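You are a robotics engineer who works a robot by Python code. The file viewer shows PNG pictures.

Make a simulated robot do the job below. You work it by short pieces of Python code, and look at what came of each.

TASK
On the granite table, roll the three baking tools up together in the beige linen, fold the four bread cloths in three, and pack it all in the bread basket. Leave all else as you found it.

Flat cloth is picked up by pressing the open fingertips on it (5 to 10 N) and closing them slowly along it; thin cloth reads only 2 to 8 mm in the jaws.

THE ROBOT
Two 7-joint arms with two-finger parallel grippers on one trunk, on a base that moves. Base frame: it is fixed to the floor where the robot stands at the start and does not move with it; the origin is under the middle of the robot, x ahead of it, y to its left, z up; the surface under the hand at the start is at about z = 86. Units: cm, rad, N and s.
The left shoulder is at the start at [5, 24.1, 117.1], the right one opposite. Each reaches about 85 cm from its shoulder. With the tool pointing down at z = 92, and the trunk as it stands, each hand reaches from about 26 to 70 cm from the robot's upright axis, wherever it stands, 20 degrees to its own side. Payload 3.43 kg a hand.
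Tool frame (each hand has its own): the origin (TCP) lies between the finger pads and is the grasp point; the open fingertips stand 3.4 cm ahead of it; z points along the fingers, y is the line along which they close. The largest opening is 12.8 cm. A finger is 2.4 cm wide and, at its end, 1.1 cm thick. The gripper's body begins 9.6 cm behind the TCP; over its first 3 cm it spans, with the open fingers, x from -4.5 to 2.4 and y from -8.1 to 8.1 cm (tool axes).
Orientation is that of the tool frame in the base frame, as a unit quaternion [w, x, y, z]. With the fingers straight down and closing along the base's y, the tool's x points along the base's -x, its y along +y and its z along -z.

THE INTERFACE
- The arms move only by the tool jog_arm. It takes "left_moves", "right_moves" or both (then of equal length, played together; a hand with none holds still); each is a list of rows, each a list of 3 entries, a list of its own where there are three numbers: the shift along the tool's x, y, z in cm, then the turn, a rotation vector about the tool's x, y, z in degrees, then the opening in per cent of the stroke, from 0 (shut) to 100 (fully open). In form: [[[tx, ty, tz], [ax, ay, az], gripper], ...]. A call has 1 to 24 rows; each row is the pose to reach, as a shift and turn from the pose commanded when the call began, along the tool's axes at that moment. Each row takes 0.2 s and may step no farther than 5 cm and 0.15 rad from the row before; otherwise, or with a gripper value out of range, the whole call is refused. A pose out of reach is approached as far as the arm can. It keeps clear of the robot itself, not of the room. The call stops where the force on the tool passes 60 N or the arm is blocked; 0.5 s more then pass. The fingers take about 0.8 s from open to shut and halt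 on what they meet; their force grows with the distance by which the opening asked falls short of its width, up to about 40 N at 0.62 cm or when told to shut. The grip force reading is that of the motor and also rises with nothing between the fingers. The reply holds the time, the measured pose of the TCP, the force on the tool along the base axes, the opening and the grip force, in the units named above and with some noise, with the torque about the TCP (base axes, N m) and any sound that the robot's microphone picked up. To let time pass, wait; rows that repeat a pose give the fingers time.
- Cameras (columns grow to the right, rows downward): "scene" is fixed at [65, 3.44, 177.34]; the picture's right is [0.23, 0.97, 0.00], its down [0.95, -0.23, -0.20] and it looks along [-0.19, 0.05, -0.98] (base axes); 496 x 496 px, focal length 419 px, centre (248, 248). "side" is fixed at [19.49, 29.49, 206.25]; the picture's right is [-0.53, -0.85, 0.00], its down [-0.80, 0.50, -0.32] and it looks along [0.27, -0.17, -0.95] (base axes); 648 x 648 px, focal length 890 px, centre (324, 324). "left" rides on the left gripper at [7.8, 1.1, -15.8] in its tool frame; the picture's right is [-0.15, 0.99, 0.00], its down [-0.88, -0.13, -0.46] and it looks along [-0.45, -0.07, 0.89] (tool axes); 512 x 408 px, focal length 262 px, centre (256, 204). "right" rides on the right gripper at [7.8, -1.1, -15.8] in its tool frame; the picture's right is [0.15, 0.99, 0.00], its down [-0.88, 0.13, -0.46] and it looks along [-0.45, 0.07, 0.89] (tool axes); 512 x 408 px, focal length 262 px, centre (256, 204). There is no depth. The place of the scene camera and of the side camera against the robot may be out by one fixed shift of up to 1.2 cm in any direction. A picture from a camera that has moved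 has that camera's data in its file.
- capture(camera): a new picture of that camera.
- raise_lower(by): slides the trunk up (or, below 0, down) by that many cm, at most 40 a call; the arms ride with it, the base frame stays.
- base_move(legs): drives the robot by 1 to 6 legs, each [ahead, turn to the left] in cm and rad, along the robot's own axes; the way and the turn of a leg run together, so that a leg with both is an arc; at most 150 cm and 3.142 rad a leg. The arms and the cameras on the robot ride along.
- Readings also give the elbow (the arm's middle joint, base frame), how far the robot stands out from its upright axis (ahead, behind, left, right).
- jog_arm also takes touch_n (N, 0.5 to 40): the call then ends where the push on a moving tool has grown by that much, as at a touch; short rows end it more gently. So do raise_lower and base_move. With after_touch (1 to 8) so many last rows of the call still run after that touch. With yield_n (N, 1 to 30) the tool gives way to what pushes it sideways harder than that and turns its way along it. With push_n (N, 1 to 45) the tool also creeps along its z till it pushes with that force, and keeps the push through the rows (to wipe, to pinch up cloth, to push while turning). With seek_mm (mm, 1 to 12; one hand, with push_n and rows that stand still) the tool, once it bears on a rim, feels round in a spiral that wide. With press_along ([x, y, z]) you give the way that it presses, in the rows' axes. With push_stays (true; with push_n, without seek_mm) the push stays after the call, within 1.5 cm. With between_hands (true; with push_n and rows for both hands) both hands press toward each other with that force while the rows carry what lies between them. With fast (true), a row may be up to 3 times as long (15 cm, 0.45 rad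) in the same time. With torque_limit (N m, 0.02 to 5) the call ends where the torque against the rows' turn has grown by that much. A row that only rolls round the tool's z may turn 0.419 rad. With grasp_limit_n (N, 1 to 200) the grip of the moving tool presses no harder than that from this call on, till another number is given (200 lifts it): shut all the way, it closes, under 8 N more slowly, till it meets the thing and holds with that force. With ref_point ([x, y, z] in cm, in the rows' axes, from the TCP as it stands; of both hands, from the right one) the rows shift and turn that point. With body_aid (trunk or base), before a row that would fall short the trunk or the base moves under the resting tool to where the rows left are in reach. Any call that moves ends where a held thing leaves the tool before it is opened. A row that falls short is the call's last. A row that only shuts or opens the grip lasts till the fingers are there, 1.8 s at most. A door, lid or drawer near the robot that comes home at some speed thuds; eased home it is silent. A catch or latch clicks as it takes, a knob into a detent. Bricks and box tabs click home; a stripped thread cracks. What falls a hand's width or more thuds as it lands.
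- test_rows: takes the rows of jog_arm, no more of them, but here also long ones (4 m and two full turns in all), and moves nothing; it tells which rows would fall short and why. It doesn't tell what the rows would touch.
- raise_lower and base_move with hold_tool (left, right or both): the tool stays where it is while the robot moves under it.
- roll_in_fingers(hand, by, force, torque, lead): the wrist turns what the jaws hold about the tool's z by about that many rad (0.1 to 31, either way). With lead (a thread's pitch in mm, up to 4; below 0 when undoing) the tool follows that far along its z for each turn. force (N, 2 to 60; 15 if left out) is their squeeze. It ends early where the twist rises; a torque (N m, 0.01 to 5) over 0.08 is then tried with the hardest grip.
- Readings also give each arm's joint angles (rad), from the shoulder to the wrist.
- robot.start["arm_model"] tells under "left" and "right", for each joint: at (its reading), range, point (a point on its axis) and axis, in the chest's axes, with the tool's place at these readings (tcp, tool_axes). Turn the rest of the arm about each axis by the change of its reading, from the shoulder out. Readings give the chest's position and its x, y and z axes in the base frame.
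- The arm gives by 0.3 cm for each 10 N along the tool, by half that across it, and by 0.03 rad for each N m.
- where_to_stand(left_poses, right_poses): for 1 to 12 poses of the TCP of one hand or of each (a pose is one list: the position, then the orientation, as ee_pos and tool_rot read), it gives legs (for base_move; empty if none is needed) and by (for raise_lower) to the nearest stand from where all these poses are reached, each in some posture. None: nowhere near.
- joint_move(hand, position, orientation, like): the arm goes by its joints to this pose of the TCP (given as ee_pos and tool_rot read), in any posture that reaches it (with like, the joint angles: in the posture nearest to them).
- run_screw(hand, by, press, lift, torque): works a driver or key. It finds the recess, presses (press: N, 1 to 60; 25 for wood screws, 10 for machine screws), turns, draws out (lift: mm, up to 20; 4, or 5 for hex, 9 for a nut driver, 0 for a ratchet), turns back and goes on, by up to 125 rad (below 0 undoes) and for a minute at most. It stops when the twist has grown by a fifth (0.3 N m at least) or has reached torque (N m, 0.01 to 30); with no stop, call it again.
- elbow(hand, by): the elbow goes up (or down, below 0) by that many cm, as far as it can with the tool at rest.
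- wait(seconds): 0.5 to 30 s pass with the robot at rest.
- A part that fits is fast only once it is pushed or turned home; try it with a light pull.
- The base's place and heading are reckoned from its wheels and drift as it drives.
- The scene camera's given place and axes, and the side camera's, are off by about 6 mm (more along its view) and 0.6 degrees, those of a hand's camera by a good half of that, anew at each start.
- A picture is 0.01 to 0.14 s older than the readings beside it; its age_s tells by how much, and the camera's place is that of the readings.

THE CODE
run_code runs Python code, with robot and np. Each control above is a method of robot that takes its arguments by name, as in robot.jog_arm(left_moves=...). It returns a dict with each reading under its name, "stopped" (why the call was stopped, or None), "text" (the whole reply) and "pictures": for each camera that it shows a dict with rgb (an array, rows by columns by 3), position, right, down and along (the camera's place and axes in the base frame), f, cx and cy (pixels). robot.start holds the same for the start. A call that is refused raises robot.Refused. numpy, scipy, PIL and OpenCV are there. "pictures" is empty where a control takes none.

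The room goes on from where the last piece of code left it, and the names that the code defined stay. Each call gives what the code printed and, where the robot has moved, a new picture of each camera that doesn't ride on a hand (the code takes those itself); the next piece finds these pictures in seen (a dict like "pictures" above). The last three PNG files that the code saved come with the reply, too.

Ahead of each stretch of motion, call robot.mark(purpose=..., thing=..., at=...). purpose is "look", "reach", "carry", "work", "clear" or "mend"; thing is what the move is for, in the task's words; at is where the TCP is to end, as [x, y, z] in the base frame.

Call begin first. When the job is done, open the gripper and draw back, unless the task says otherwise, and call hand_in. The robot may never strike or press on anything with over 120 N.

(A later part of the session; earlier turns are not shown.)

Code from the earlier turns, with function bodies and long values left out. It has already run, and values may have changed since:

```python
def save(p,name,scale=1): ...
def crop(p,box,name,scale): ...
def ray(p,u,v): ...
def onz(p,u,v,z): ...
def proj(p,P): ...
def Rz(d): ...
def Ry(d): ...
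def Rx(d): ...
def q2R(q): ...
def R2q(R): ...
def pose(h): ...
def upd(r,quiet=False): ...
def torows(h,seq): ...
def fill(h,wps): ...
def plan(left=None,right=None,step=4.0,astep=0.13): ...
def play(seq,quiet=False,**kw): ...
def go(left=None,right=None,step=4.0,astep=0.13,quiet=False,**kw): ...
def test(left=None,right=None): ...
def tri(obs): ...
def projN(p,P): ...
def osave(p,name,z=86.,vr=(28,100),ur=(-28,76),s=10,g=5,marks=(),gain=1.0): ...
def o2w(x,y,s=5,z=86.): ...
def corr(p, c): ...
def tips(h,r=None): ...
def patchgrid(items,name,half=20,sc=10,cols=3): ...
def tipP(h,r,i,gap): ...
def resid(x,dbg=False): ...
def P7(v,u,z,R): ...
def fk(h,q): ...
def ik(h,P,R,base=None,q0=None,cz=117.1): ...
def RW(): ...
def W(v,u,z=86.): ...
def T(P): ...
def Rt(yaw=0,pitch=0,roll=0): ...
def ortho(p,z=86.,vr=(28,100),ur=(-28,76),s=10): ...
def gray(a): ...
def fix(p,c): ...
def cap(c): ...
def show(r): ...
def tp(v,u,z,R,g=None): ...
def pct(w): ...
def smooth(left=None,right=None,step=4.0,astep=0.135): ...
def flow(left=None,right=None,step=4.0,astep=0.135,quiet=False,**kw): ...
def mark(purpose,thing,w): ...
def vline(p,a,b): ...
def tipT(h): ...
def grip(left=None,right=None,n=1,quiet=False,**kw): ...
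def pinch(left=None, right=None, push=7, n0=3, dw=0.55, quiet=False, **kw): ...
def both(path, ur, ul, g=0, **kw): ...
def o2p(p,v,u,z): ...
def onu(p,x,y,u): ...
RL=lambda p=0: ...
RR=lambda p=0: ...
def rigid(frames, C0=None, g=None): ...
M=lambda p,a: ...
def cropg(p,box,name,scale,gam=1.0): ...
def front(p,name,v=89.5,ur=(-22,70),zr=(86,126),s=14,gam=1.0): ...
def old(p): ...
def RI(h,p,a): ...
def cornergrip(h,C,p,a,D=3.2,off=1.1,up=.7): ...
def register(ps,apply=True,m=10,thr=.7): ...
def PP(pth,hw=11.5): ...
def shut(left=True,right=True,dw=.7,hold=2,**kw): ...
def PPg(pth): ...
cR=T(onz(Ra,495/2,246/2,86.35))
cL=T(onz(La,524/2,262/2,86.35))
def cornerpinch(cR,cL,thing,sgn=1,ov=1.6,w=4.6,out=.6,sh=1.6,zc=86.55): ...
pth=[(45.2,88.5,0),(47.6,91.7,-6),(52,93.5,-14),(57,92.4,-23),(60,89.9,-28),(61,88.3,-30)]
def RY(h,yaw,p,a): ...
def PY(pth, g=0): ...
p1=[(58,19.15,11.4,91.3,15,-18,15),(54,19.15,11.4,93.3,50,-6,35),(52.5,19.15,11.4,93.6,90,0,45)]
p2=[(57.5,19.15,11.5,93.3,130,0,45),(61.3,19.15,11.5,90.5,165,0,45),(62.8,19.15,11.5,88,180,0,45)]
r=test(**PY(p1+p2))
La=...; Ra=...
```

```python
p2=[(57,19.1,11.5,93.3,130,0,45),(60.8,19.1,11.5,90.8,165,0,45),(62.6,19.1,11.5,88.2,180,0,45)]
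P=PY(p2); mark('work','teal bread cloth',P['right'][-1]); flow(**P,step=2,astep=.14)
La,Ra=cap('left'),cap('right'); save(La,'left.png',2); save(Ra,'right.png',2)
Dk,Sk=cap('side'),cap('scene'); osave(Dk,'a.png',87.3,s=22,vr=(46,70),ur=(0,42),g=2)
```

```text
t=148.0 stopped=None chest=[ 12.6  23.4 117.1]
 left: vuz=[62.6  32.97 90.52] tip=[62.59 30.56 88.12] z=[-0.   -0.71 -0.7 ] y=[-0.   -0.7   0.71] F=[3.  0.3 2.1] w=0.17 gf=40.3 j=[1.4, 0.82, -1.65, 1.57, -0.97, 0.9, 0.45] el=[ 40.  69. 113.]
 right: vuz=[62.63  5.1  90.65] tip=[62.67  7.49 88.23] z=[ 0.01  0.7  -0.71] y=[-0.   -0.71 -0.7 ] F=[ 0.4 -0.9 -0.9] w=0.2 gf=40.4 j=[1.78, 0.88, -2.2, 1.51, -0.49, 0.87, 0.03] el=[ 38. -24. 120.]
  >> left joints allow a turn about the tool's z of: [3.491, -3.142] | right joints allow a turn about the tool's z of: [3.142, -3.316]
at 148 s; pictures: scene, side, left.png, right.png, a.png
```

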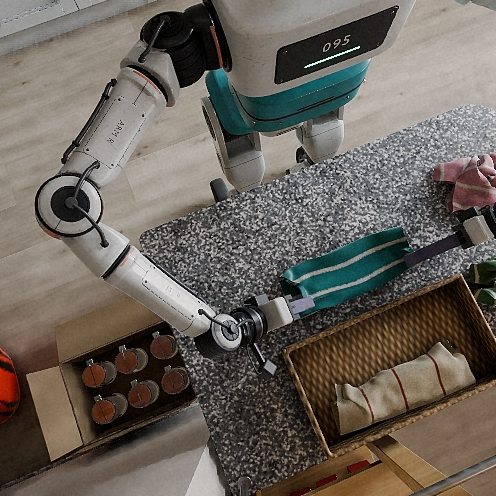

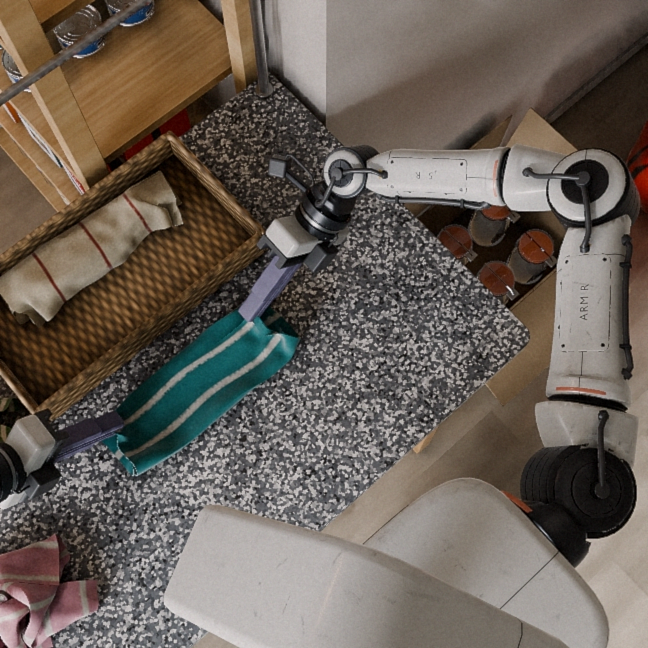

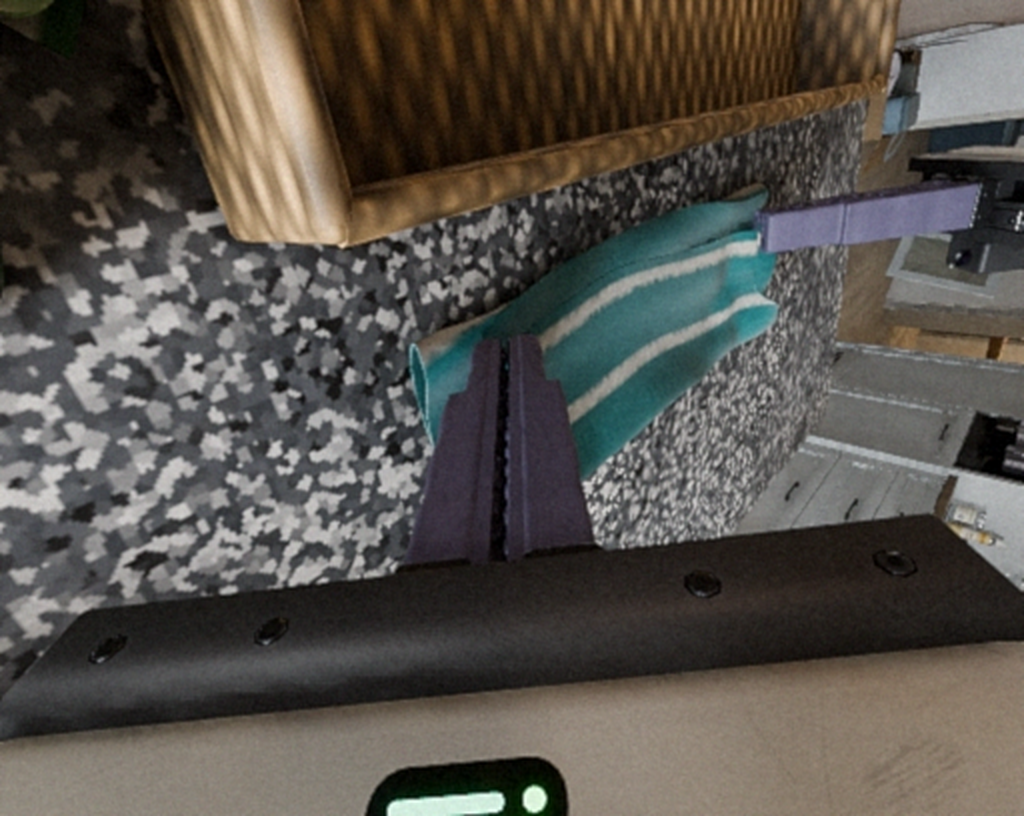

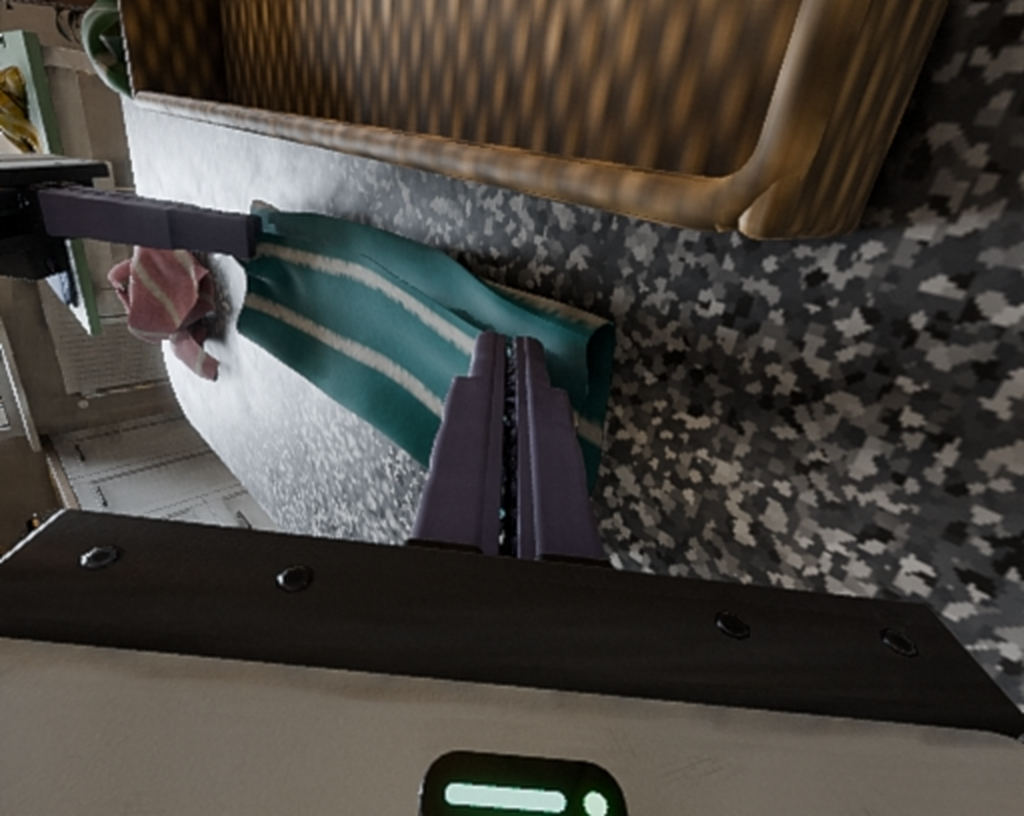

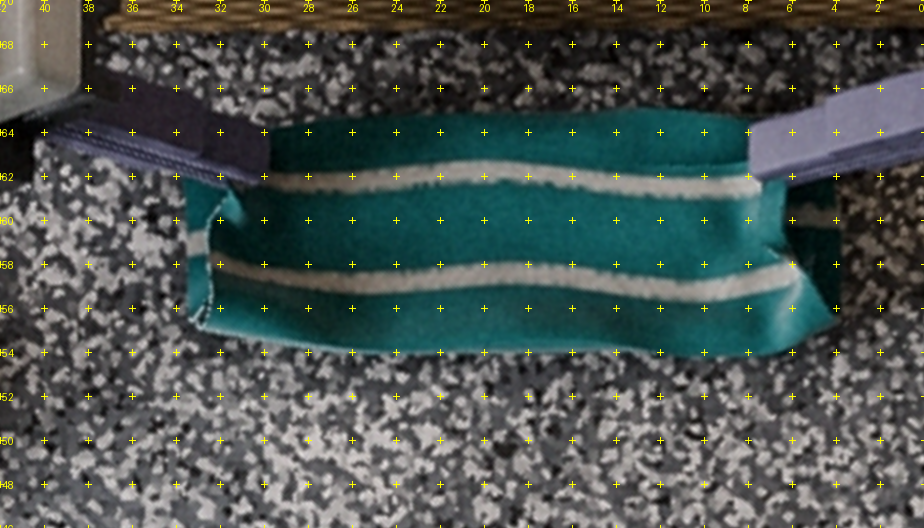

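```python
play(PY([(63.1,19.1,11.6,88.2,180,0,45,0),(63.1,19.1,11.7,88.5,180,0,45,1.6),(63.1,19.1,11.9,88.8,180,0,45,2.8),(63.1,19.1,12.2,88.9,180,0,45,2.8)]),quiet=True)
P=PY([(63,19.1,15,89.8,180,0,42,2.8),(61.5,19,16,92.5,180,0,25,4),(59.7,18.8,14.5,93,180,0,5,6)])
mark('clear','teal bread cloth',P['right'][-1]); flow(**P,step=[1.4,2.5,3],astep=.14)
La,Ra=cap('left'),cap('right'); save(La,'left.png',2); save(Ra,'right.png',2)
Dk,Sk=cap('side'),cap('scene'); osave(Dk,'a.png',87.3,s=22,vr=(46,70),ur=(0,42),g=2)
```

```text
t=150.9 stopped=None chest=[ 12.6  23.4 117. ]
 left: vuz=[59.61 33.63 96.36] tip=[59.63 33.36 92.97] z=[ 0.01 -0.08 -1.  ] y=[ 0.   -1.    0.08] F=[ 1.  -0.3 -0.1] w=6.03 gf=0.1 j=[1.87, 0.52, -1.88, 1.69, -1.29, 1.32, 1.1] el=[ 44.  61. 125.]
 right: vuz=[59.76  3.93 96.36] tip=[59.74  4.21 92.97] z=[-0.    0.08 -1.  ] y=[-0.   -1.   -0.08] F=[-0.1 -1.8 -0.7] w=6.03 gf=0.1 j=[2.11, 0.66, -2.21, 1.74, -1.13, 1.18, 0.85] el=[ 40. -19. 129.]
  >> left joints allow a turn about the tool's z of: [4.014, -2.269] | right joints allow a turn about the tool's z of: [2.269, -3.84]
at 151 s; pictures: scene, side, left.png, right.png, a.png
```

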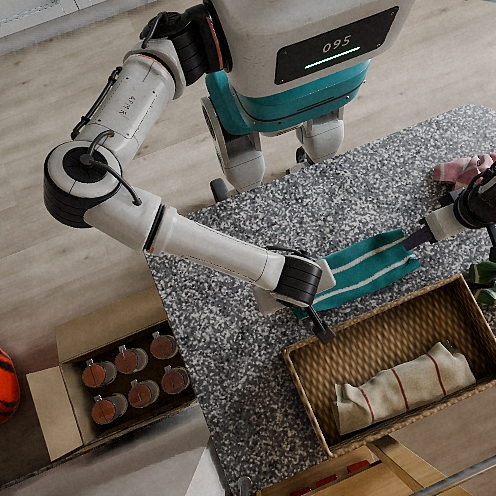

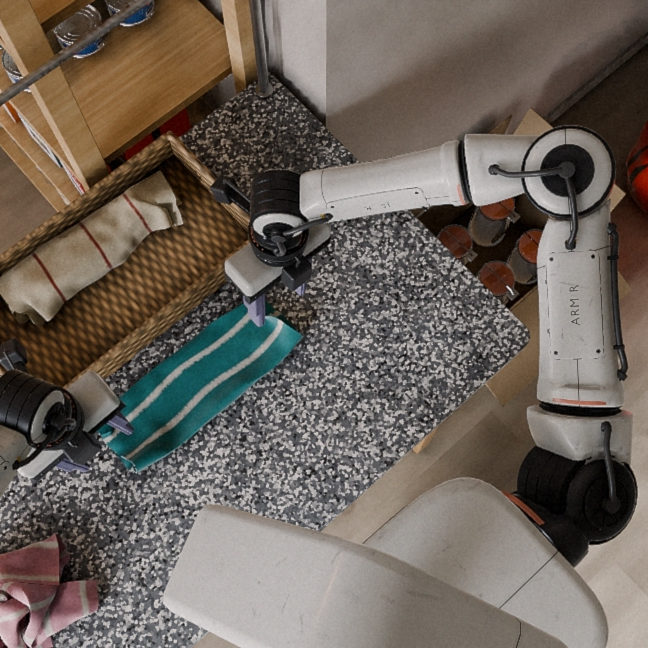

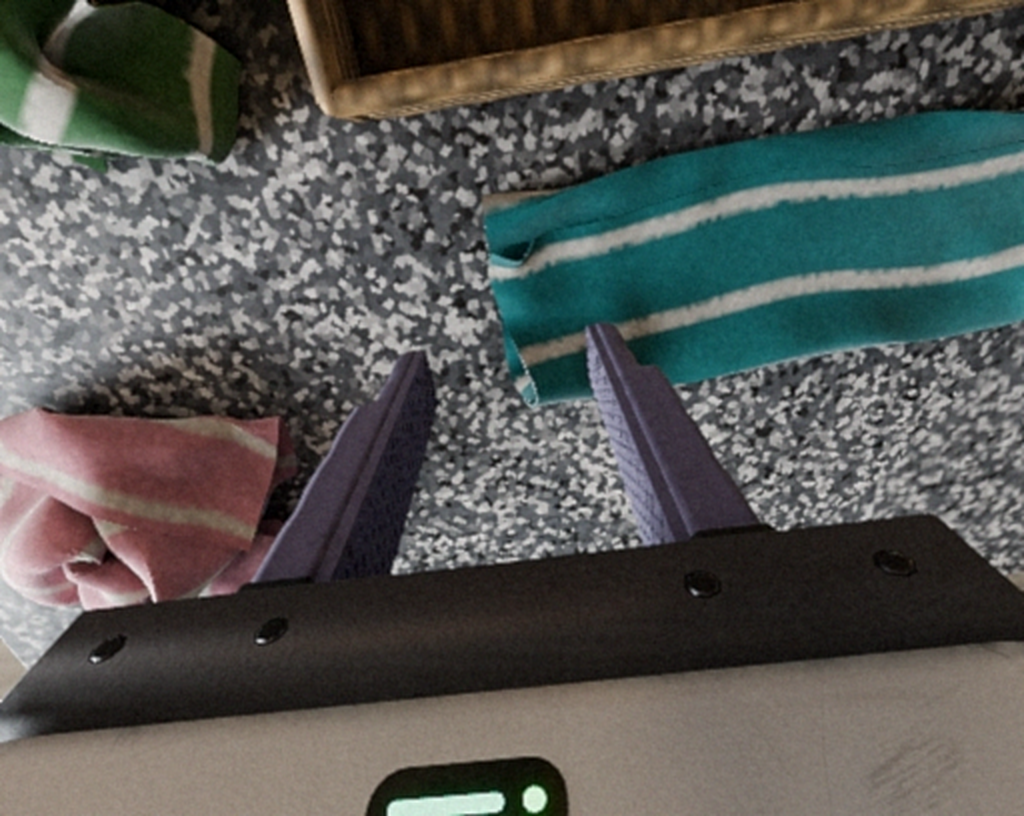

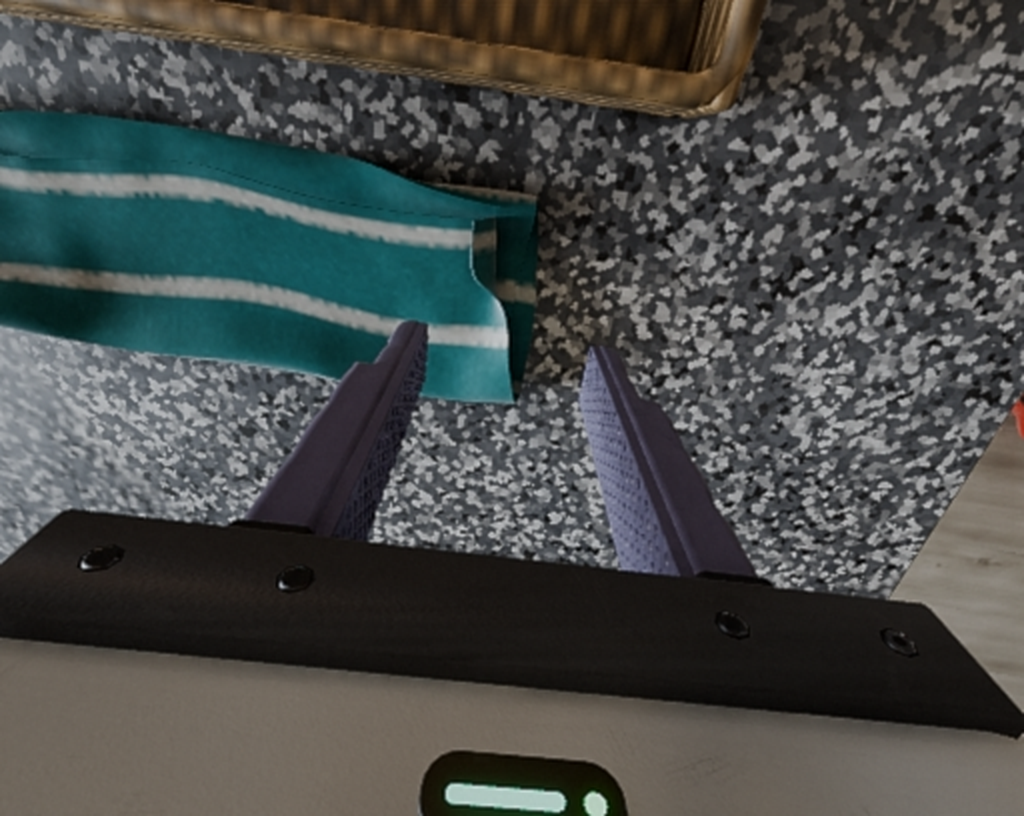

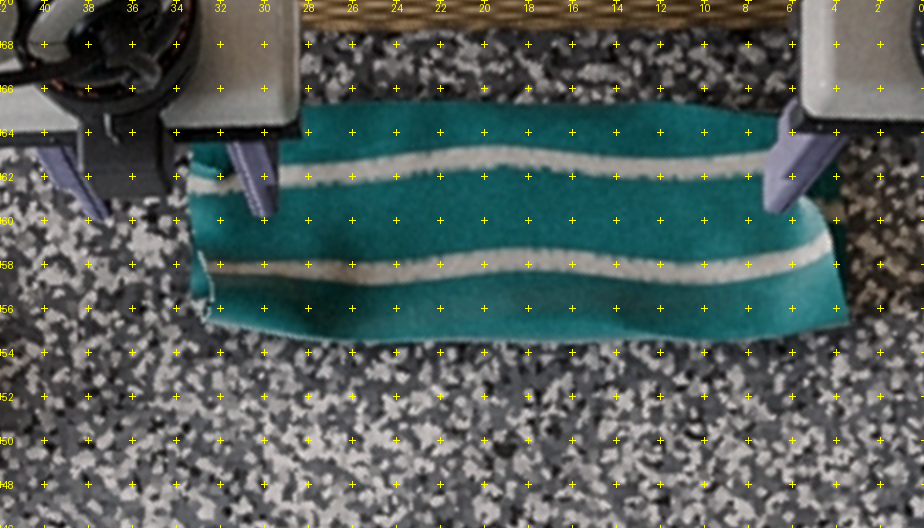

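```python
eR=T(onz(Ra,535/2,290/2,86.5)); eL=T(onz(La,493/2,290/2,86.6)); print(eR,eL)
def endpinch(eR,eL,thing,w=5.4,out=.6,sh=2.0,lean=4,yaw=180,zc=86.9):
    g=pct(w); ur=eR[1]-out+w/2; ul=eL[1]+out-w/2; Rr,Rl=RY('right',yaw,0,lean),RY('left',yaw,0,lean)
    wr=tp(eR[0],ur,zc,Rr,g); wl=tp(eL[0],ul,zc,Rl,g); mark('reach',thing,wr)
    flow(right=[tp(eR[0],ur,zc+2.2,Rr,g),wr],left=[tp(eL[0],ul,zc+2.2,Rl,g),wl],step=[2.5,1.2],quiet=True)
    mark('work',thing,tp(eR[0],ur+sh,86.2,Rr))
    return pinch(left=(0,-sh),right=(0,sh),push=9)
endpinch((60,eR[1]),(59.7,eL[1]),'teal bread cloth')
La,Ra=cap('left'),cap('right'); save(La,'left.png',2); save(Ra,'right.png',2)
```

```text
[61.01830474  3.67581997 86.5       ] [61.13121179 33.47456249 86.6       ]
t=155.4 stopped=None chest=[ 12.5  23.4 117. ]
 left: vuz=[59.69 29.4  89.61] tip=[59.7  29.15 86.22] z=[ 0.   -0.07 -1.  ] y=[-0.   -1.    0.07] F=[2.4 1.9 9.9] w=0.23 gf=40.1 j=[1.74, 0.38, -1.92, 1.61, -1.39, 1.21, 1.17] el=[ 47.  57. 121.]
 right: vuz=[60.03  7.63 89.62] tip=[60.05  7.9  86.23] z=[ 0.01  0.08 -1.  ] y=[ 0.   -1.   -0.08] F=[ 1.3 -3.2  9. ] w=0.29 gf=10.7 j=[1.92, 0.56, -2.18, 1.71, -1.26, 1.07, 0.96] el=[ 43. -16. 125.]
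  >> left joints allow a turn about the tool's z of: [4.189, -2.094] | right joints allow a turn about the tool's z of: [2.094, -4.014]
at 155 s; pictures: scene, side, left.png, right.png
```

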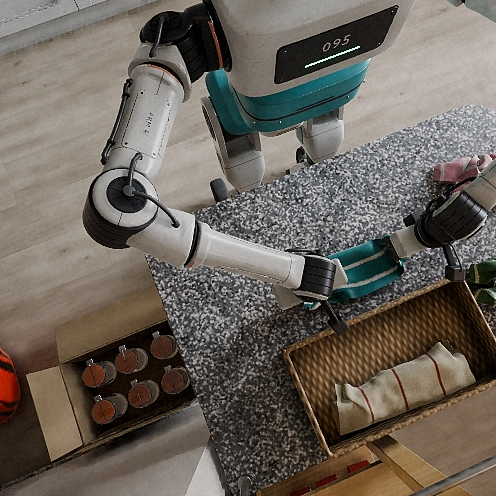

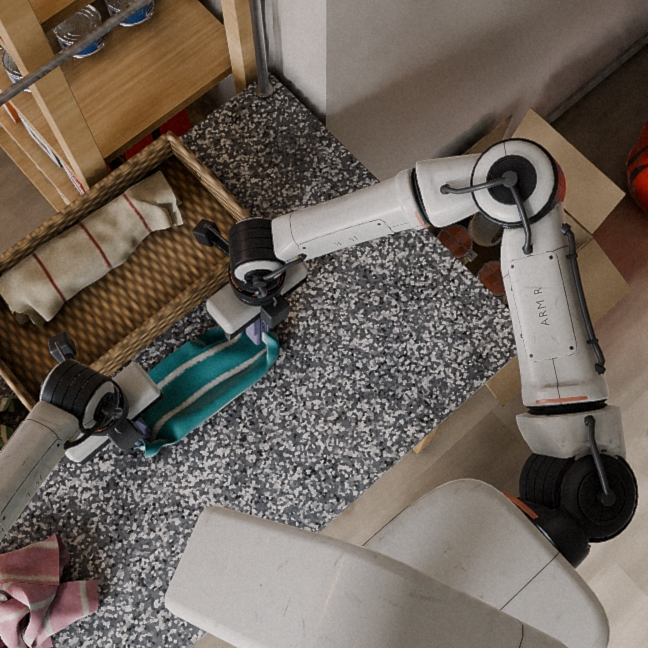

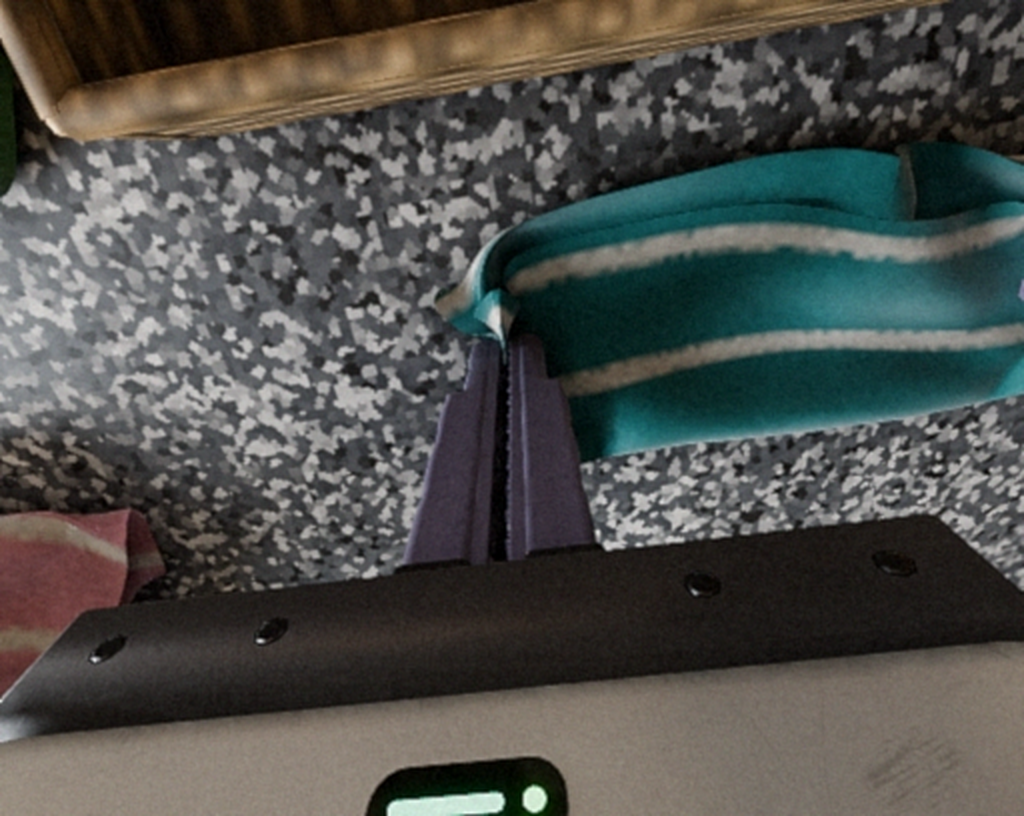

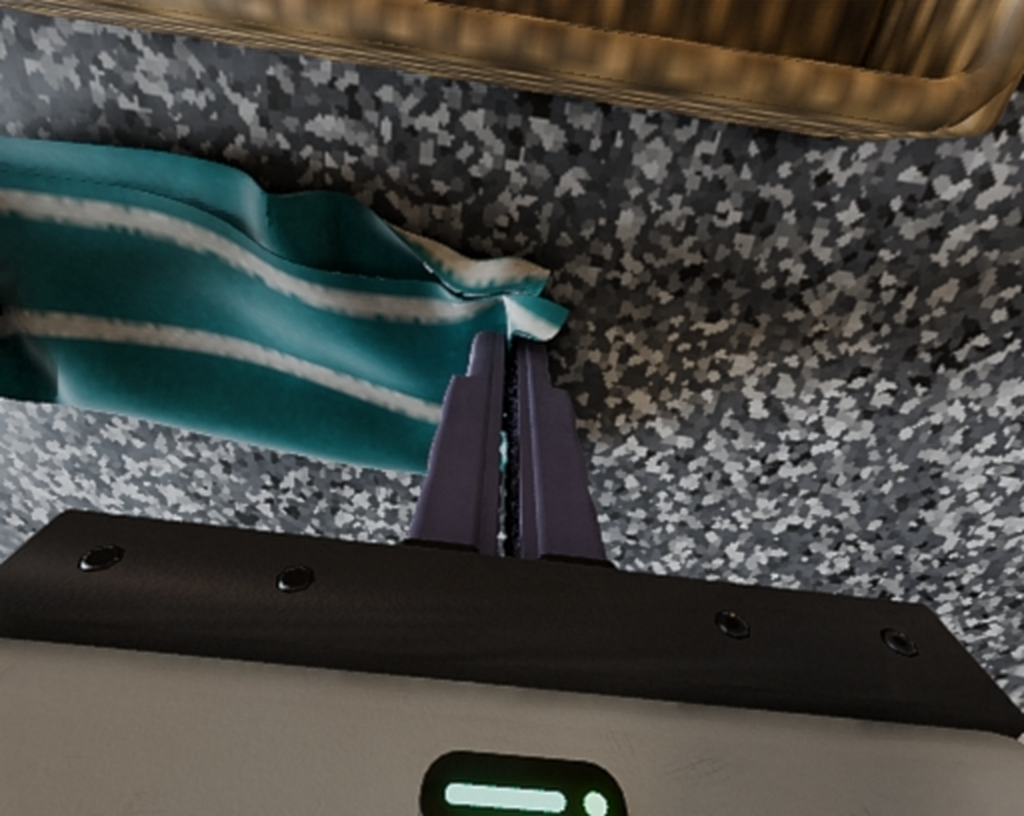

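```python
P=PY([(60,18.5,10.7,88.5,180,0,6),(61,18.5,11,94,180,2,14)])
mark('carry','teal bread cloth',P['right'][-1]); flow(**P,step=[1.2,2.2])
La,Ra=cap('left'),cap('right'); save(La,'left.png',2); save(Ra,'right.png',2)
Dk,Sk=cap('side'),cap('scene'); osave(Dk,'a.png',93,s=22,vr=(46,70),ur=(0,42),g=2)
```

```text
t=157.0 stopped=None chest=[ 12.6  23.4 117. ]
 left: vuz=[60.96 30.38 96.83] tip=[61.05 29.57 93.53] z=[ 0.03 -0.24 -0.97] y=[-0.01 -0.97  0.24] F=[ 0.6 -2.1  0.2] w=0.23 gf=40.2 j=[1.8, 0.54, -1.8, 1.66, -1.28, 1.22, 1.06] el=[ 45.  62. 123.]
 right: vuz=[60.94  6.76 96.87] tip=[61.03  7.58 93.57] z=[ 0.03  0.24 -0.97] y=[ 0.01 -0.97 -0.24] F=[2.6 0.9 1.2] w=0.29 gf=11.0 j=[2.0, 0.73, -2.07, 1.72, -1.13, 1.13, 0.82] el=[ 40. -20. 126.]
  >> left joints allow a turn about the tool's z of: [4.014, -2.269] | right joints allow a turn about the tool's z of: [2.443, -3.84]
at 157 s; pictures: scene, side, left.png, right.png, a.png
```

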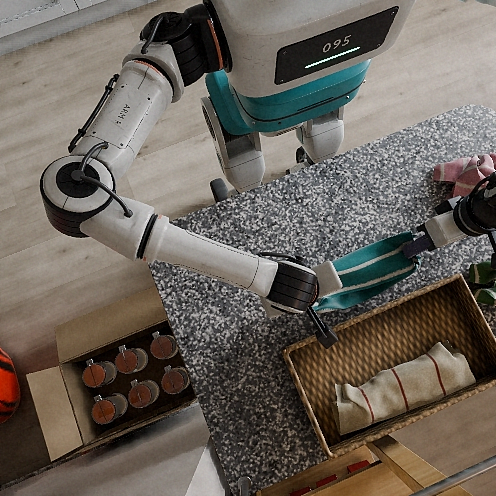

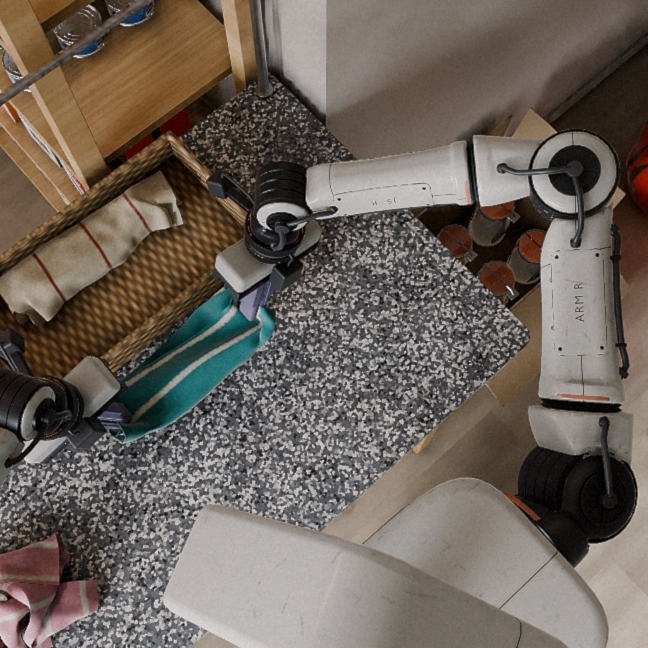

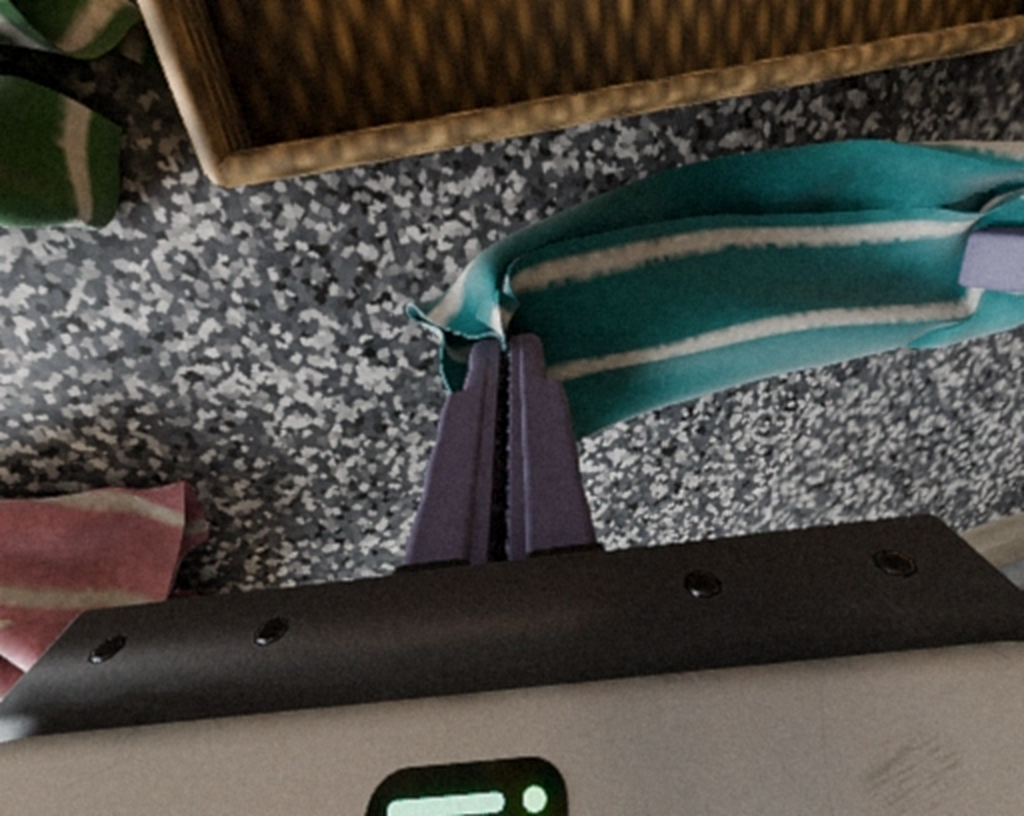

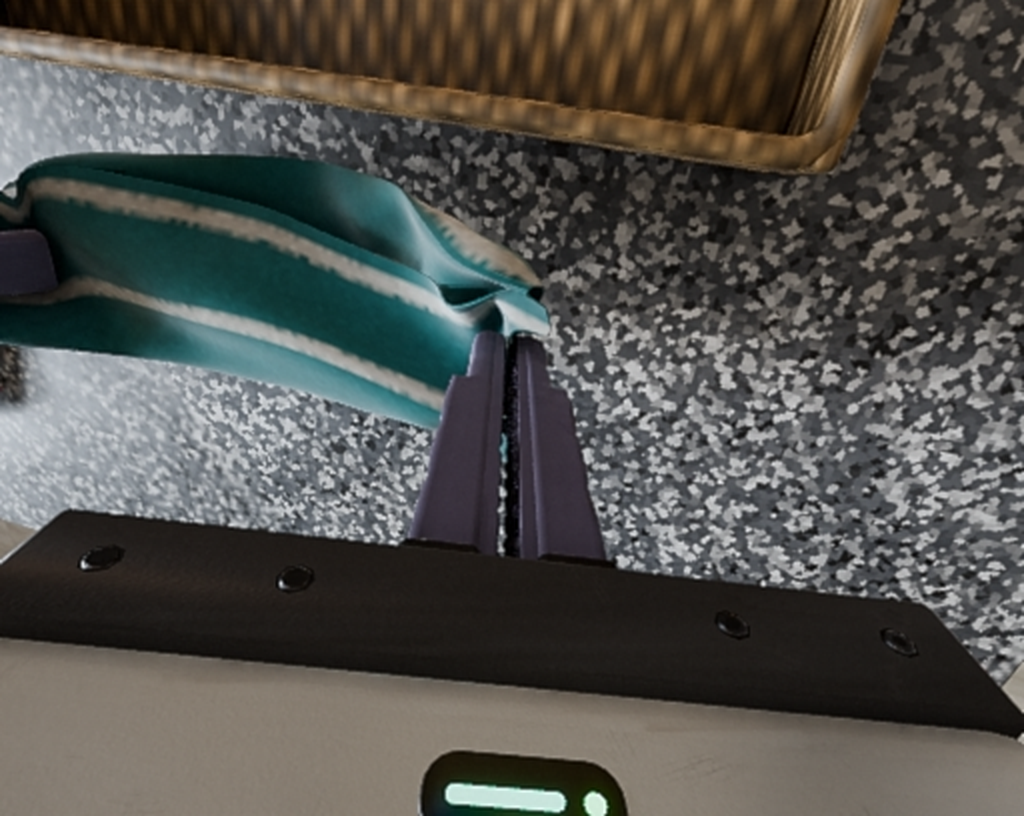

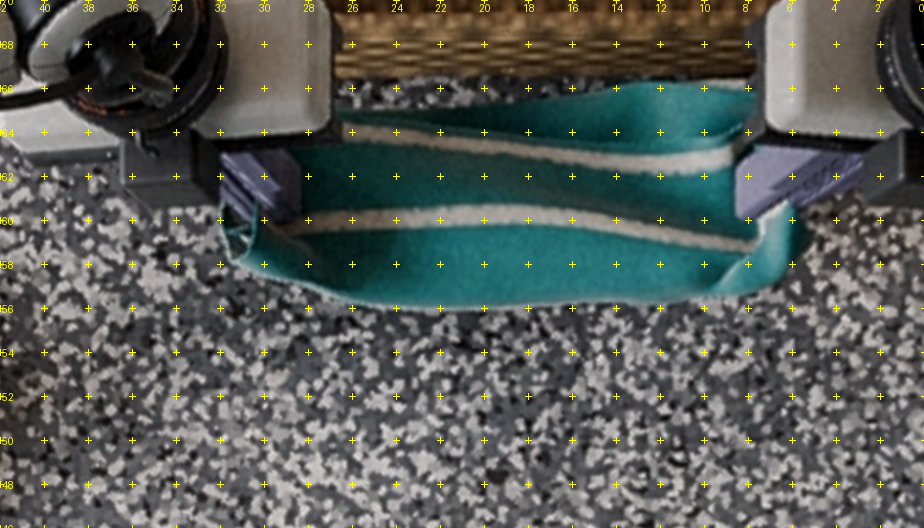

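```python
P=PY([(64,18.4,11,97,180,3,14),(73,18.1,11.1,97.5,180,5,12),(76,18,11.2,93,180,4,10),(76,18,11.3,88.3,180,3,8)])
test(**P)
mark('carry','teal bread cloth',P['right'][-1]); flow(**P,step=[2.5,3,2.5,1.6])
La,Ra=cap('left'),cap('right'); save(La,'left.png',2); save(Ra,'right.png',2)
Dk,Sk=cap('side'),cap('scene'); osave(Dk,'a.png',88,s=22,vr=(64,94),ur=(-4,42),g=2)
```

```text
every row is in reach
t=159.9 stopped=None chest=[ 12.6  23.4 117. ]
 left: vuz=[75.86 29.76 91.67] tip=[76.03 29.26 88.31] z=[ 0.05 -0.15 -0.99] y=[-0.01 -0.99  0.15] F=[ 1.1 -4.1  1. ] w=0.23 gf=39.9 j=[1.61, 0.09, -1.79, 0.69, -1.28, 1.34, 0.57] el=[ 49.  48. 118.]
 right: vuz=[75.76  6.28 91.6 ] tip=[75.94  6.76 88.24] z=[ 0.05  0.14 -0.99] y=[ 0.02 -0.99 -0.14] F=[1.3 1.2 0.9] w=0.29 gf=11.3 j=[1.72, 0.32, -2.02, 0.87, -1.09, 1.25, 0.44] el=[ 47.  -9. 120.]
  >> left joints allow a turn about the tool's z of: [3.491, -2.443] | right joints allow a turn about the tool's z of: [2.618, -3.491]
at 160 s; pictures: scene, side, left.png, right.png, a.png
```

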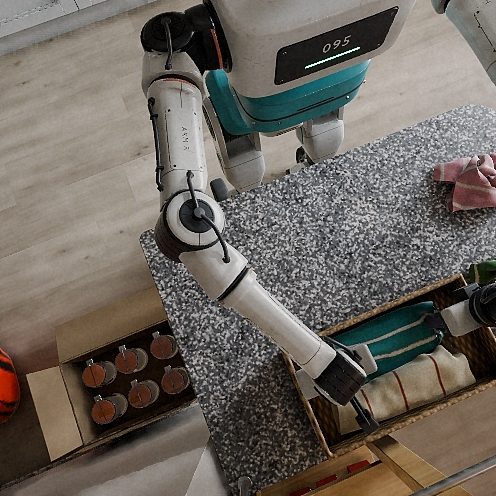

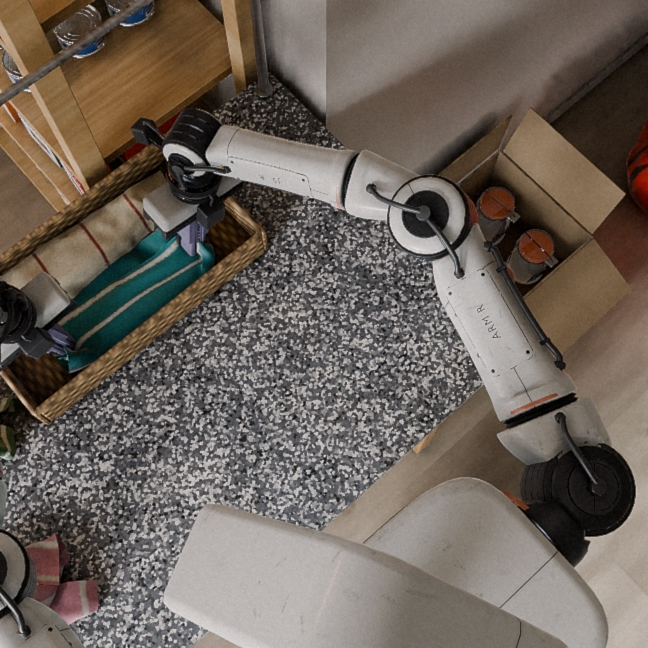

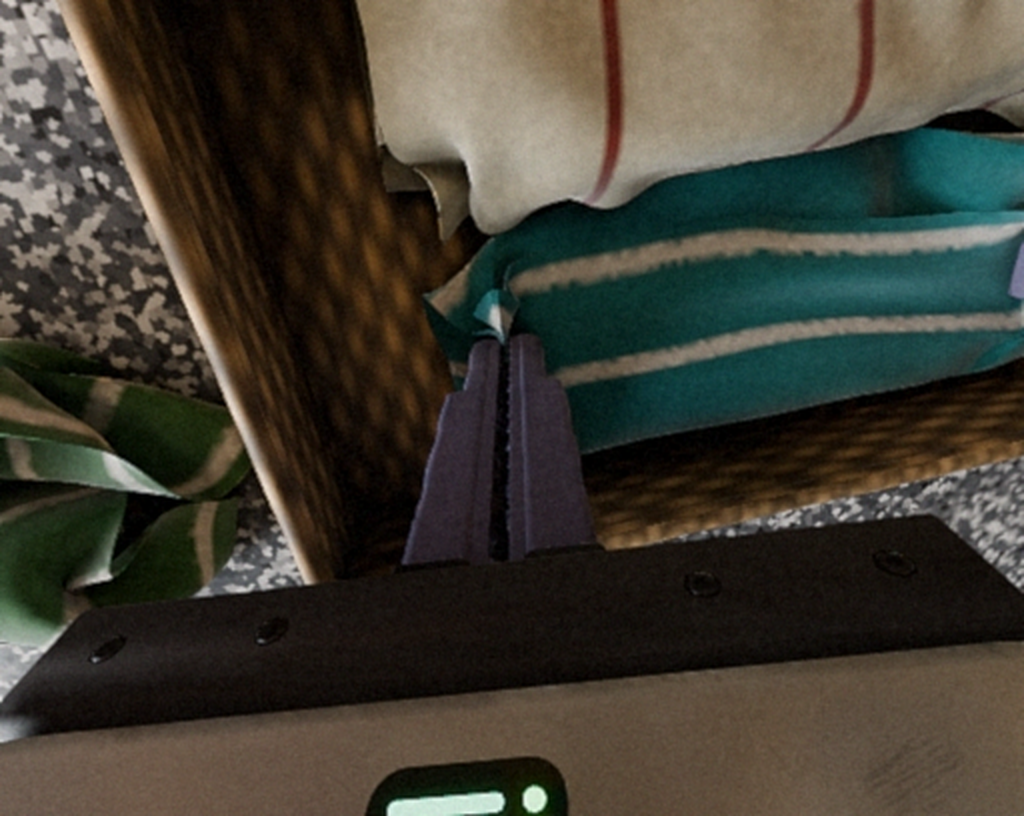

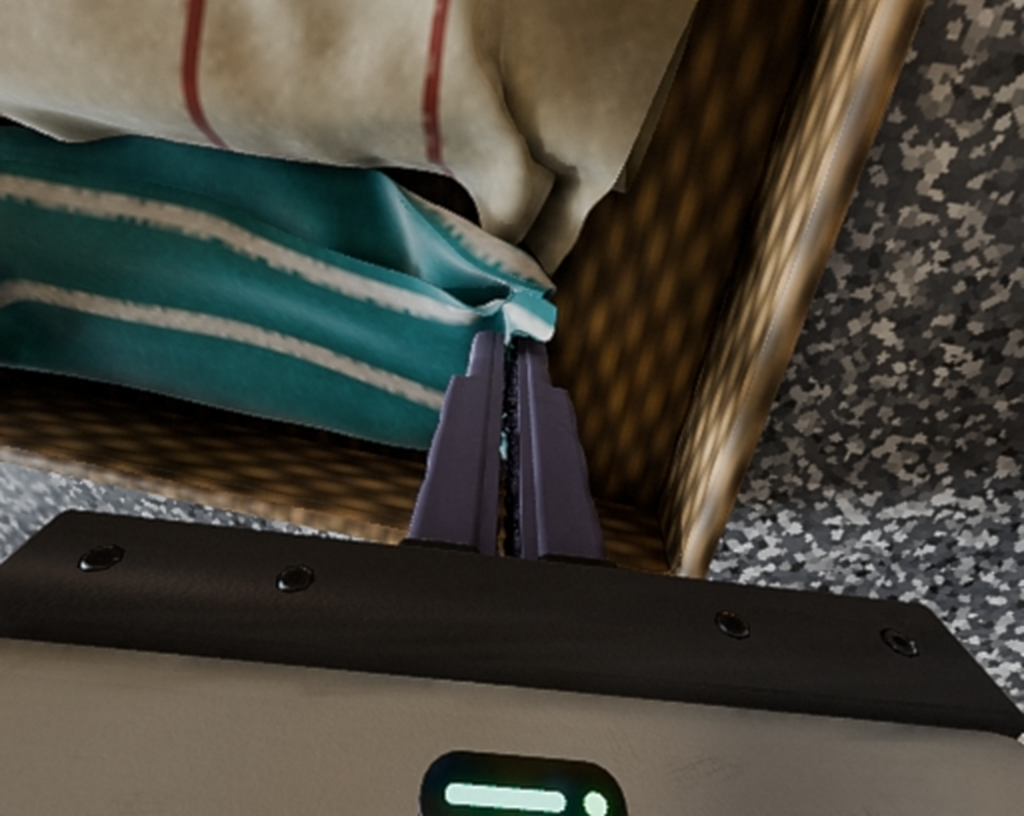

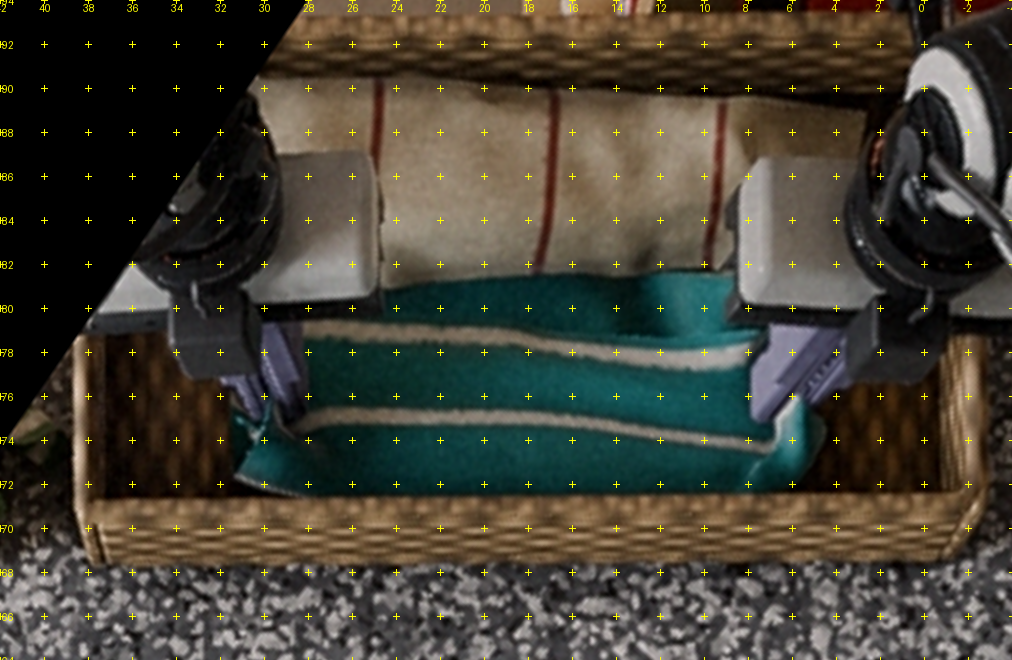

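```python
mark('clear','teal bread cloth',PY([(75,18,13,97,180,4,3,4)])['right'][0])
play(PY([(75.9,18,11.7,88.3,180,3,7,1.4),(75.8,18,12.2,88.4,180,3,5,2.7),(75.8,18,12.8,88.5,180,3,3,4),(75.8,18,12.9,88.6,180,3,3,4),(75.8,18,13,89.2,180,3,3,4),(75.8,18,13.1,91,180,3,3,4),(75.5,18,13.1,94,180,4,3,4),(74.5,18,13,97,180,4,3,4)]))
La,Ra=cap('left'),cap('right'); save(La,'left.png',2); save(Ra,'right.png',2)
Dk,Sk=cap('side'),cap('scene'); osave(Dk,'a.png',88,s=22,vr=(64,94),ur=(-4,42),g=2)
```

```text
t=162.1 stopped=None chest=[ 12.6  23.4 117.1]
 left: vuz=[ 74.17  31.18 100.38] tip=[74.42 31.01 96.99] z=[ 0.07 -0.05 -1.  ] y=[-0.   -1.    0.05] F=[ 2.9 -0.6  0.4] w=4.03 gf=0.1 j=[1.8, 0.14, -1.83, 0.86, -1.26, 1.47, 0.69] el=[ 48.  50. 124.]
 right: vuz=[ 74.3    4.84 100.47] tip=[74.54  4.99 97.08] z=[ 0.07  0.05 -1.  ] y=[ 0.   -1.   -0.05] F=[ 0.7 -1.5 -1.2] w=4.03 gf=0.0 j=[1.92, 0.35, -2.07, 0.98, -1.08, 1.38, 0.52] el=[ 46. -10. 126.]
  >> left joints allow a turn about the tool's z of: [3.665, -2.443] | right joints allow a turn about the tool's z of: [2.618, -3.491]
at 162 s; pictures: scene, side, left.png, right.png, a.png
```

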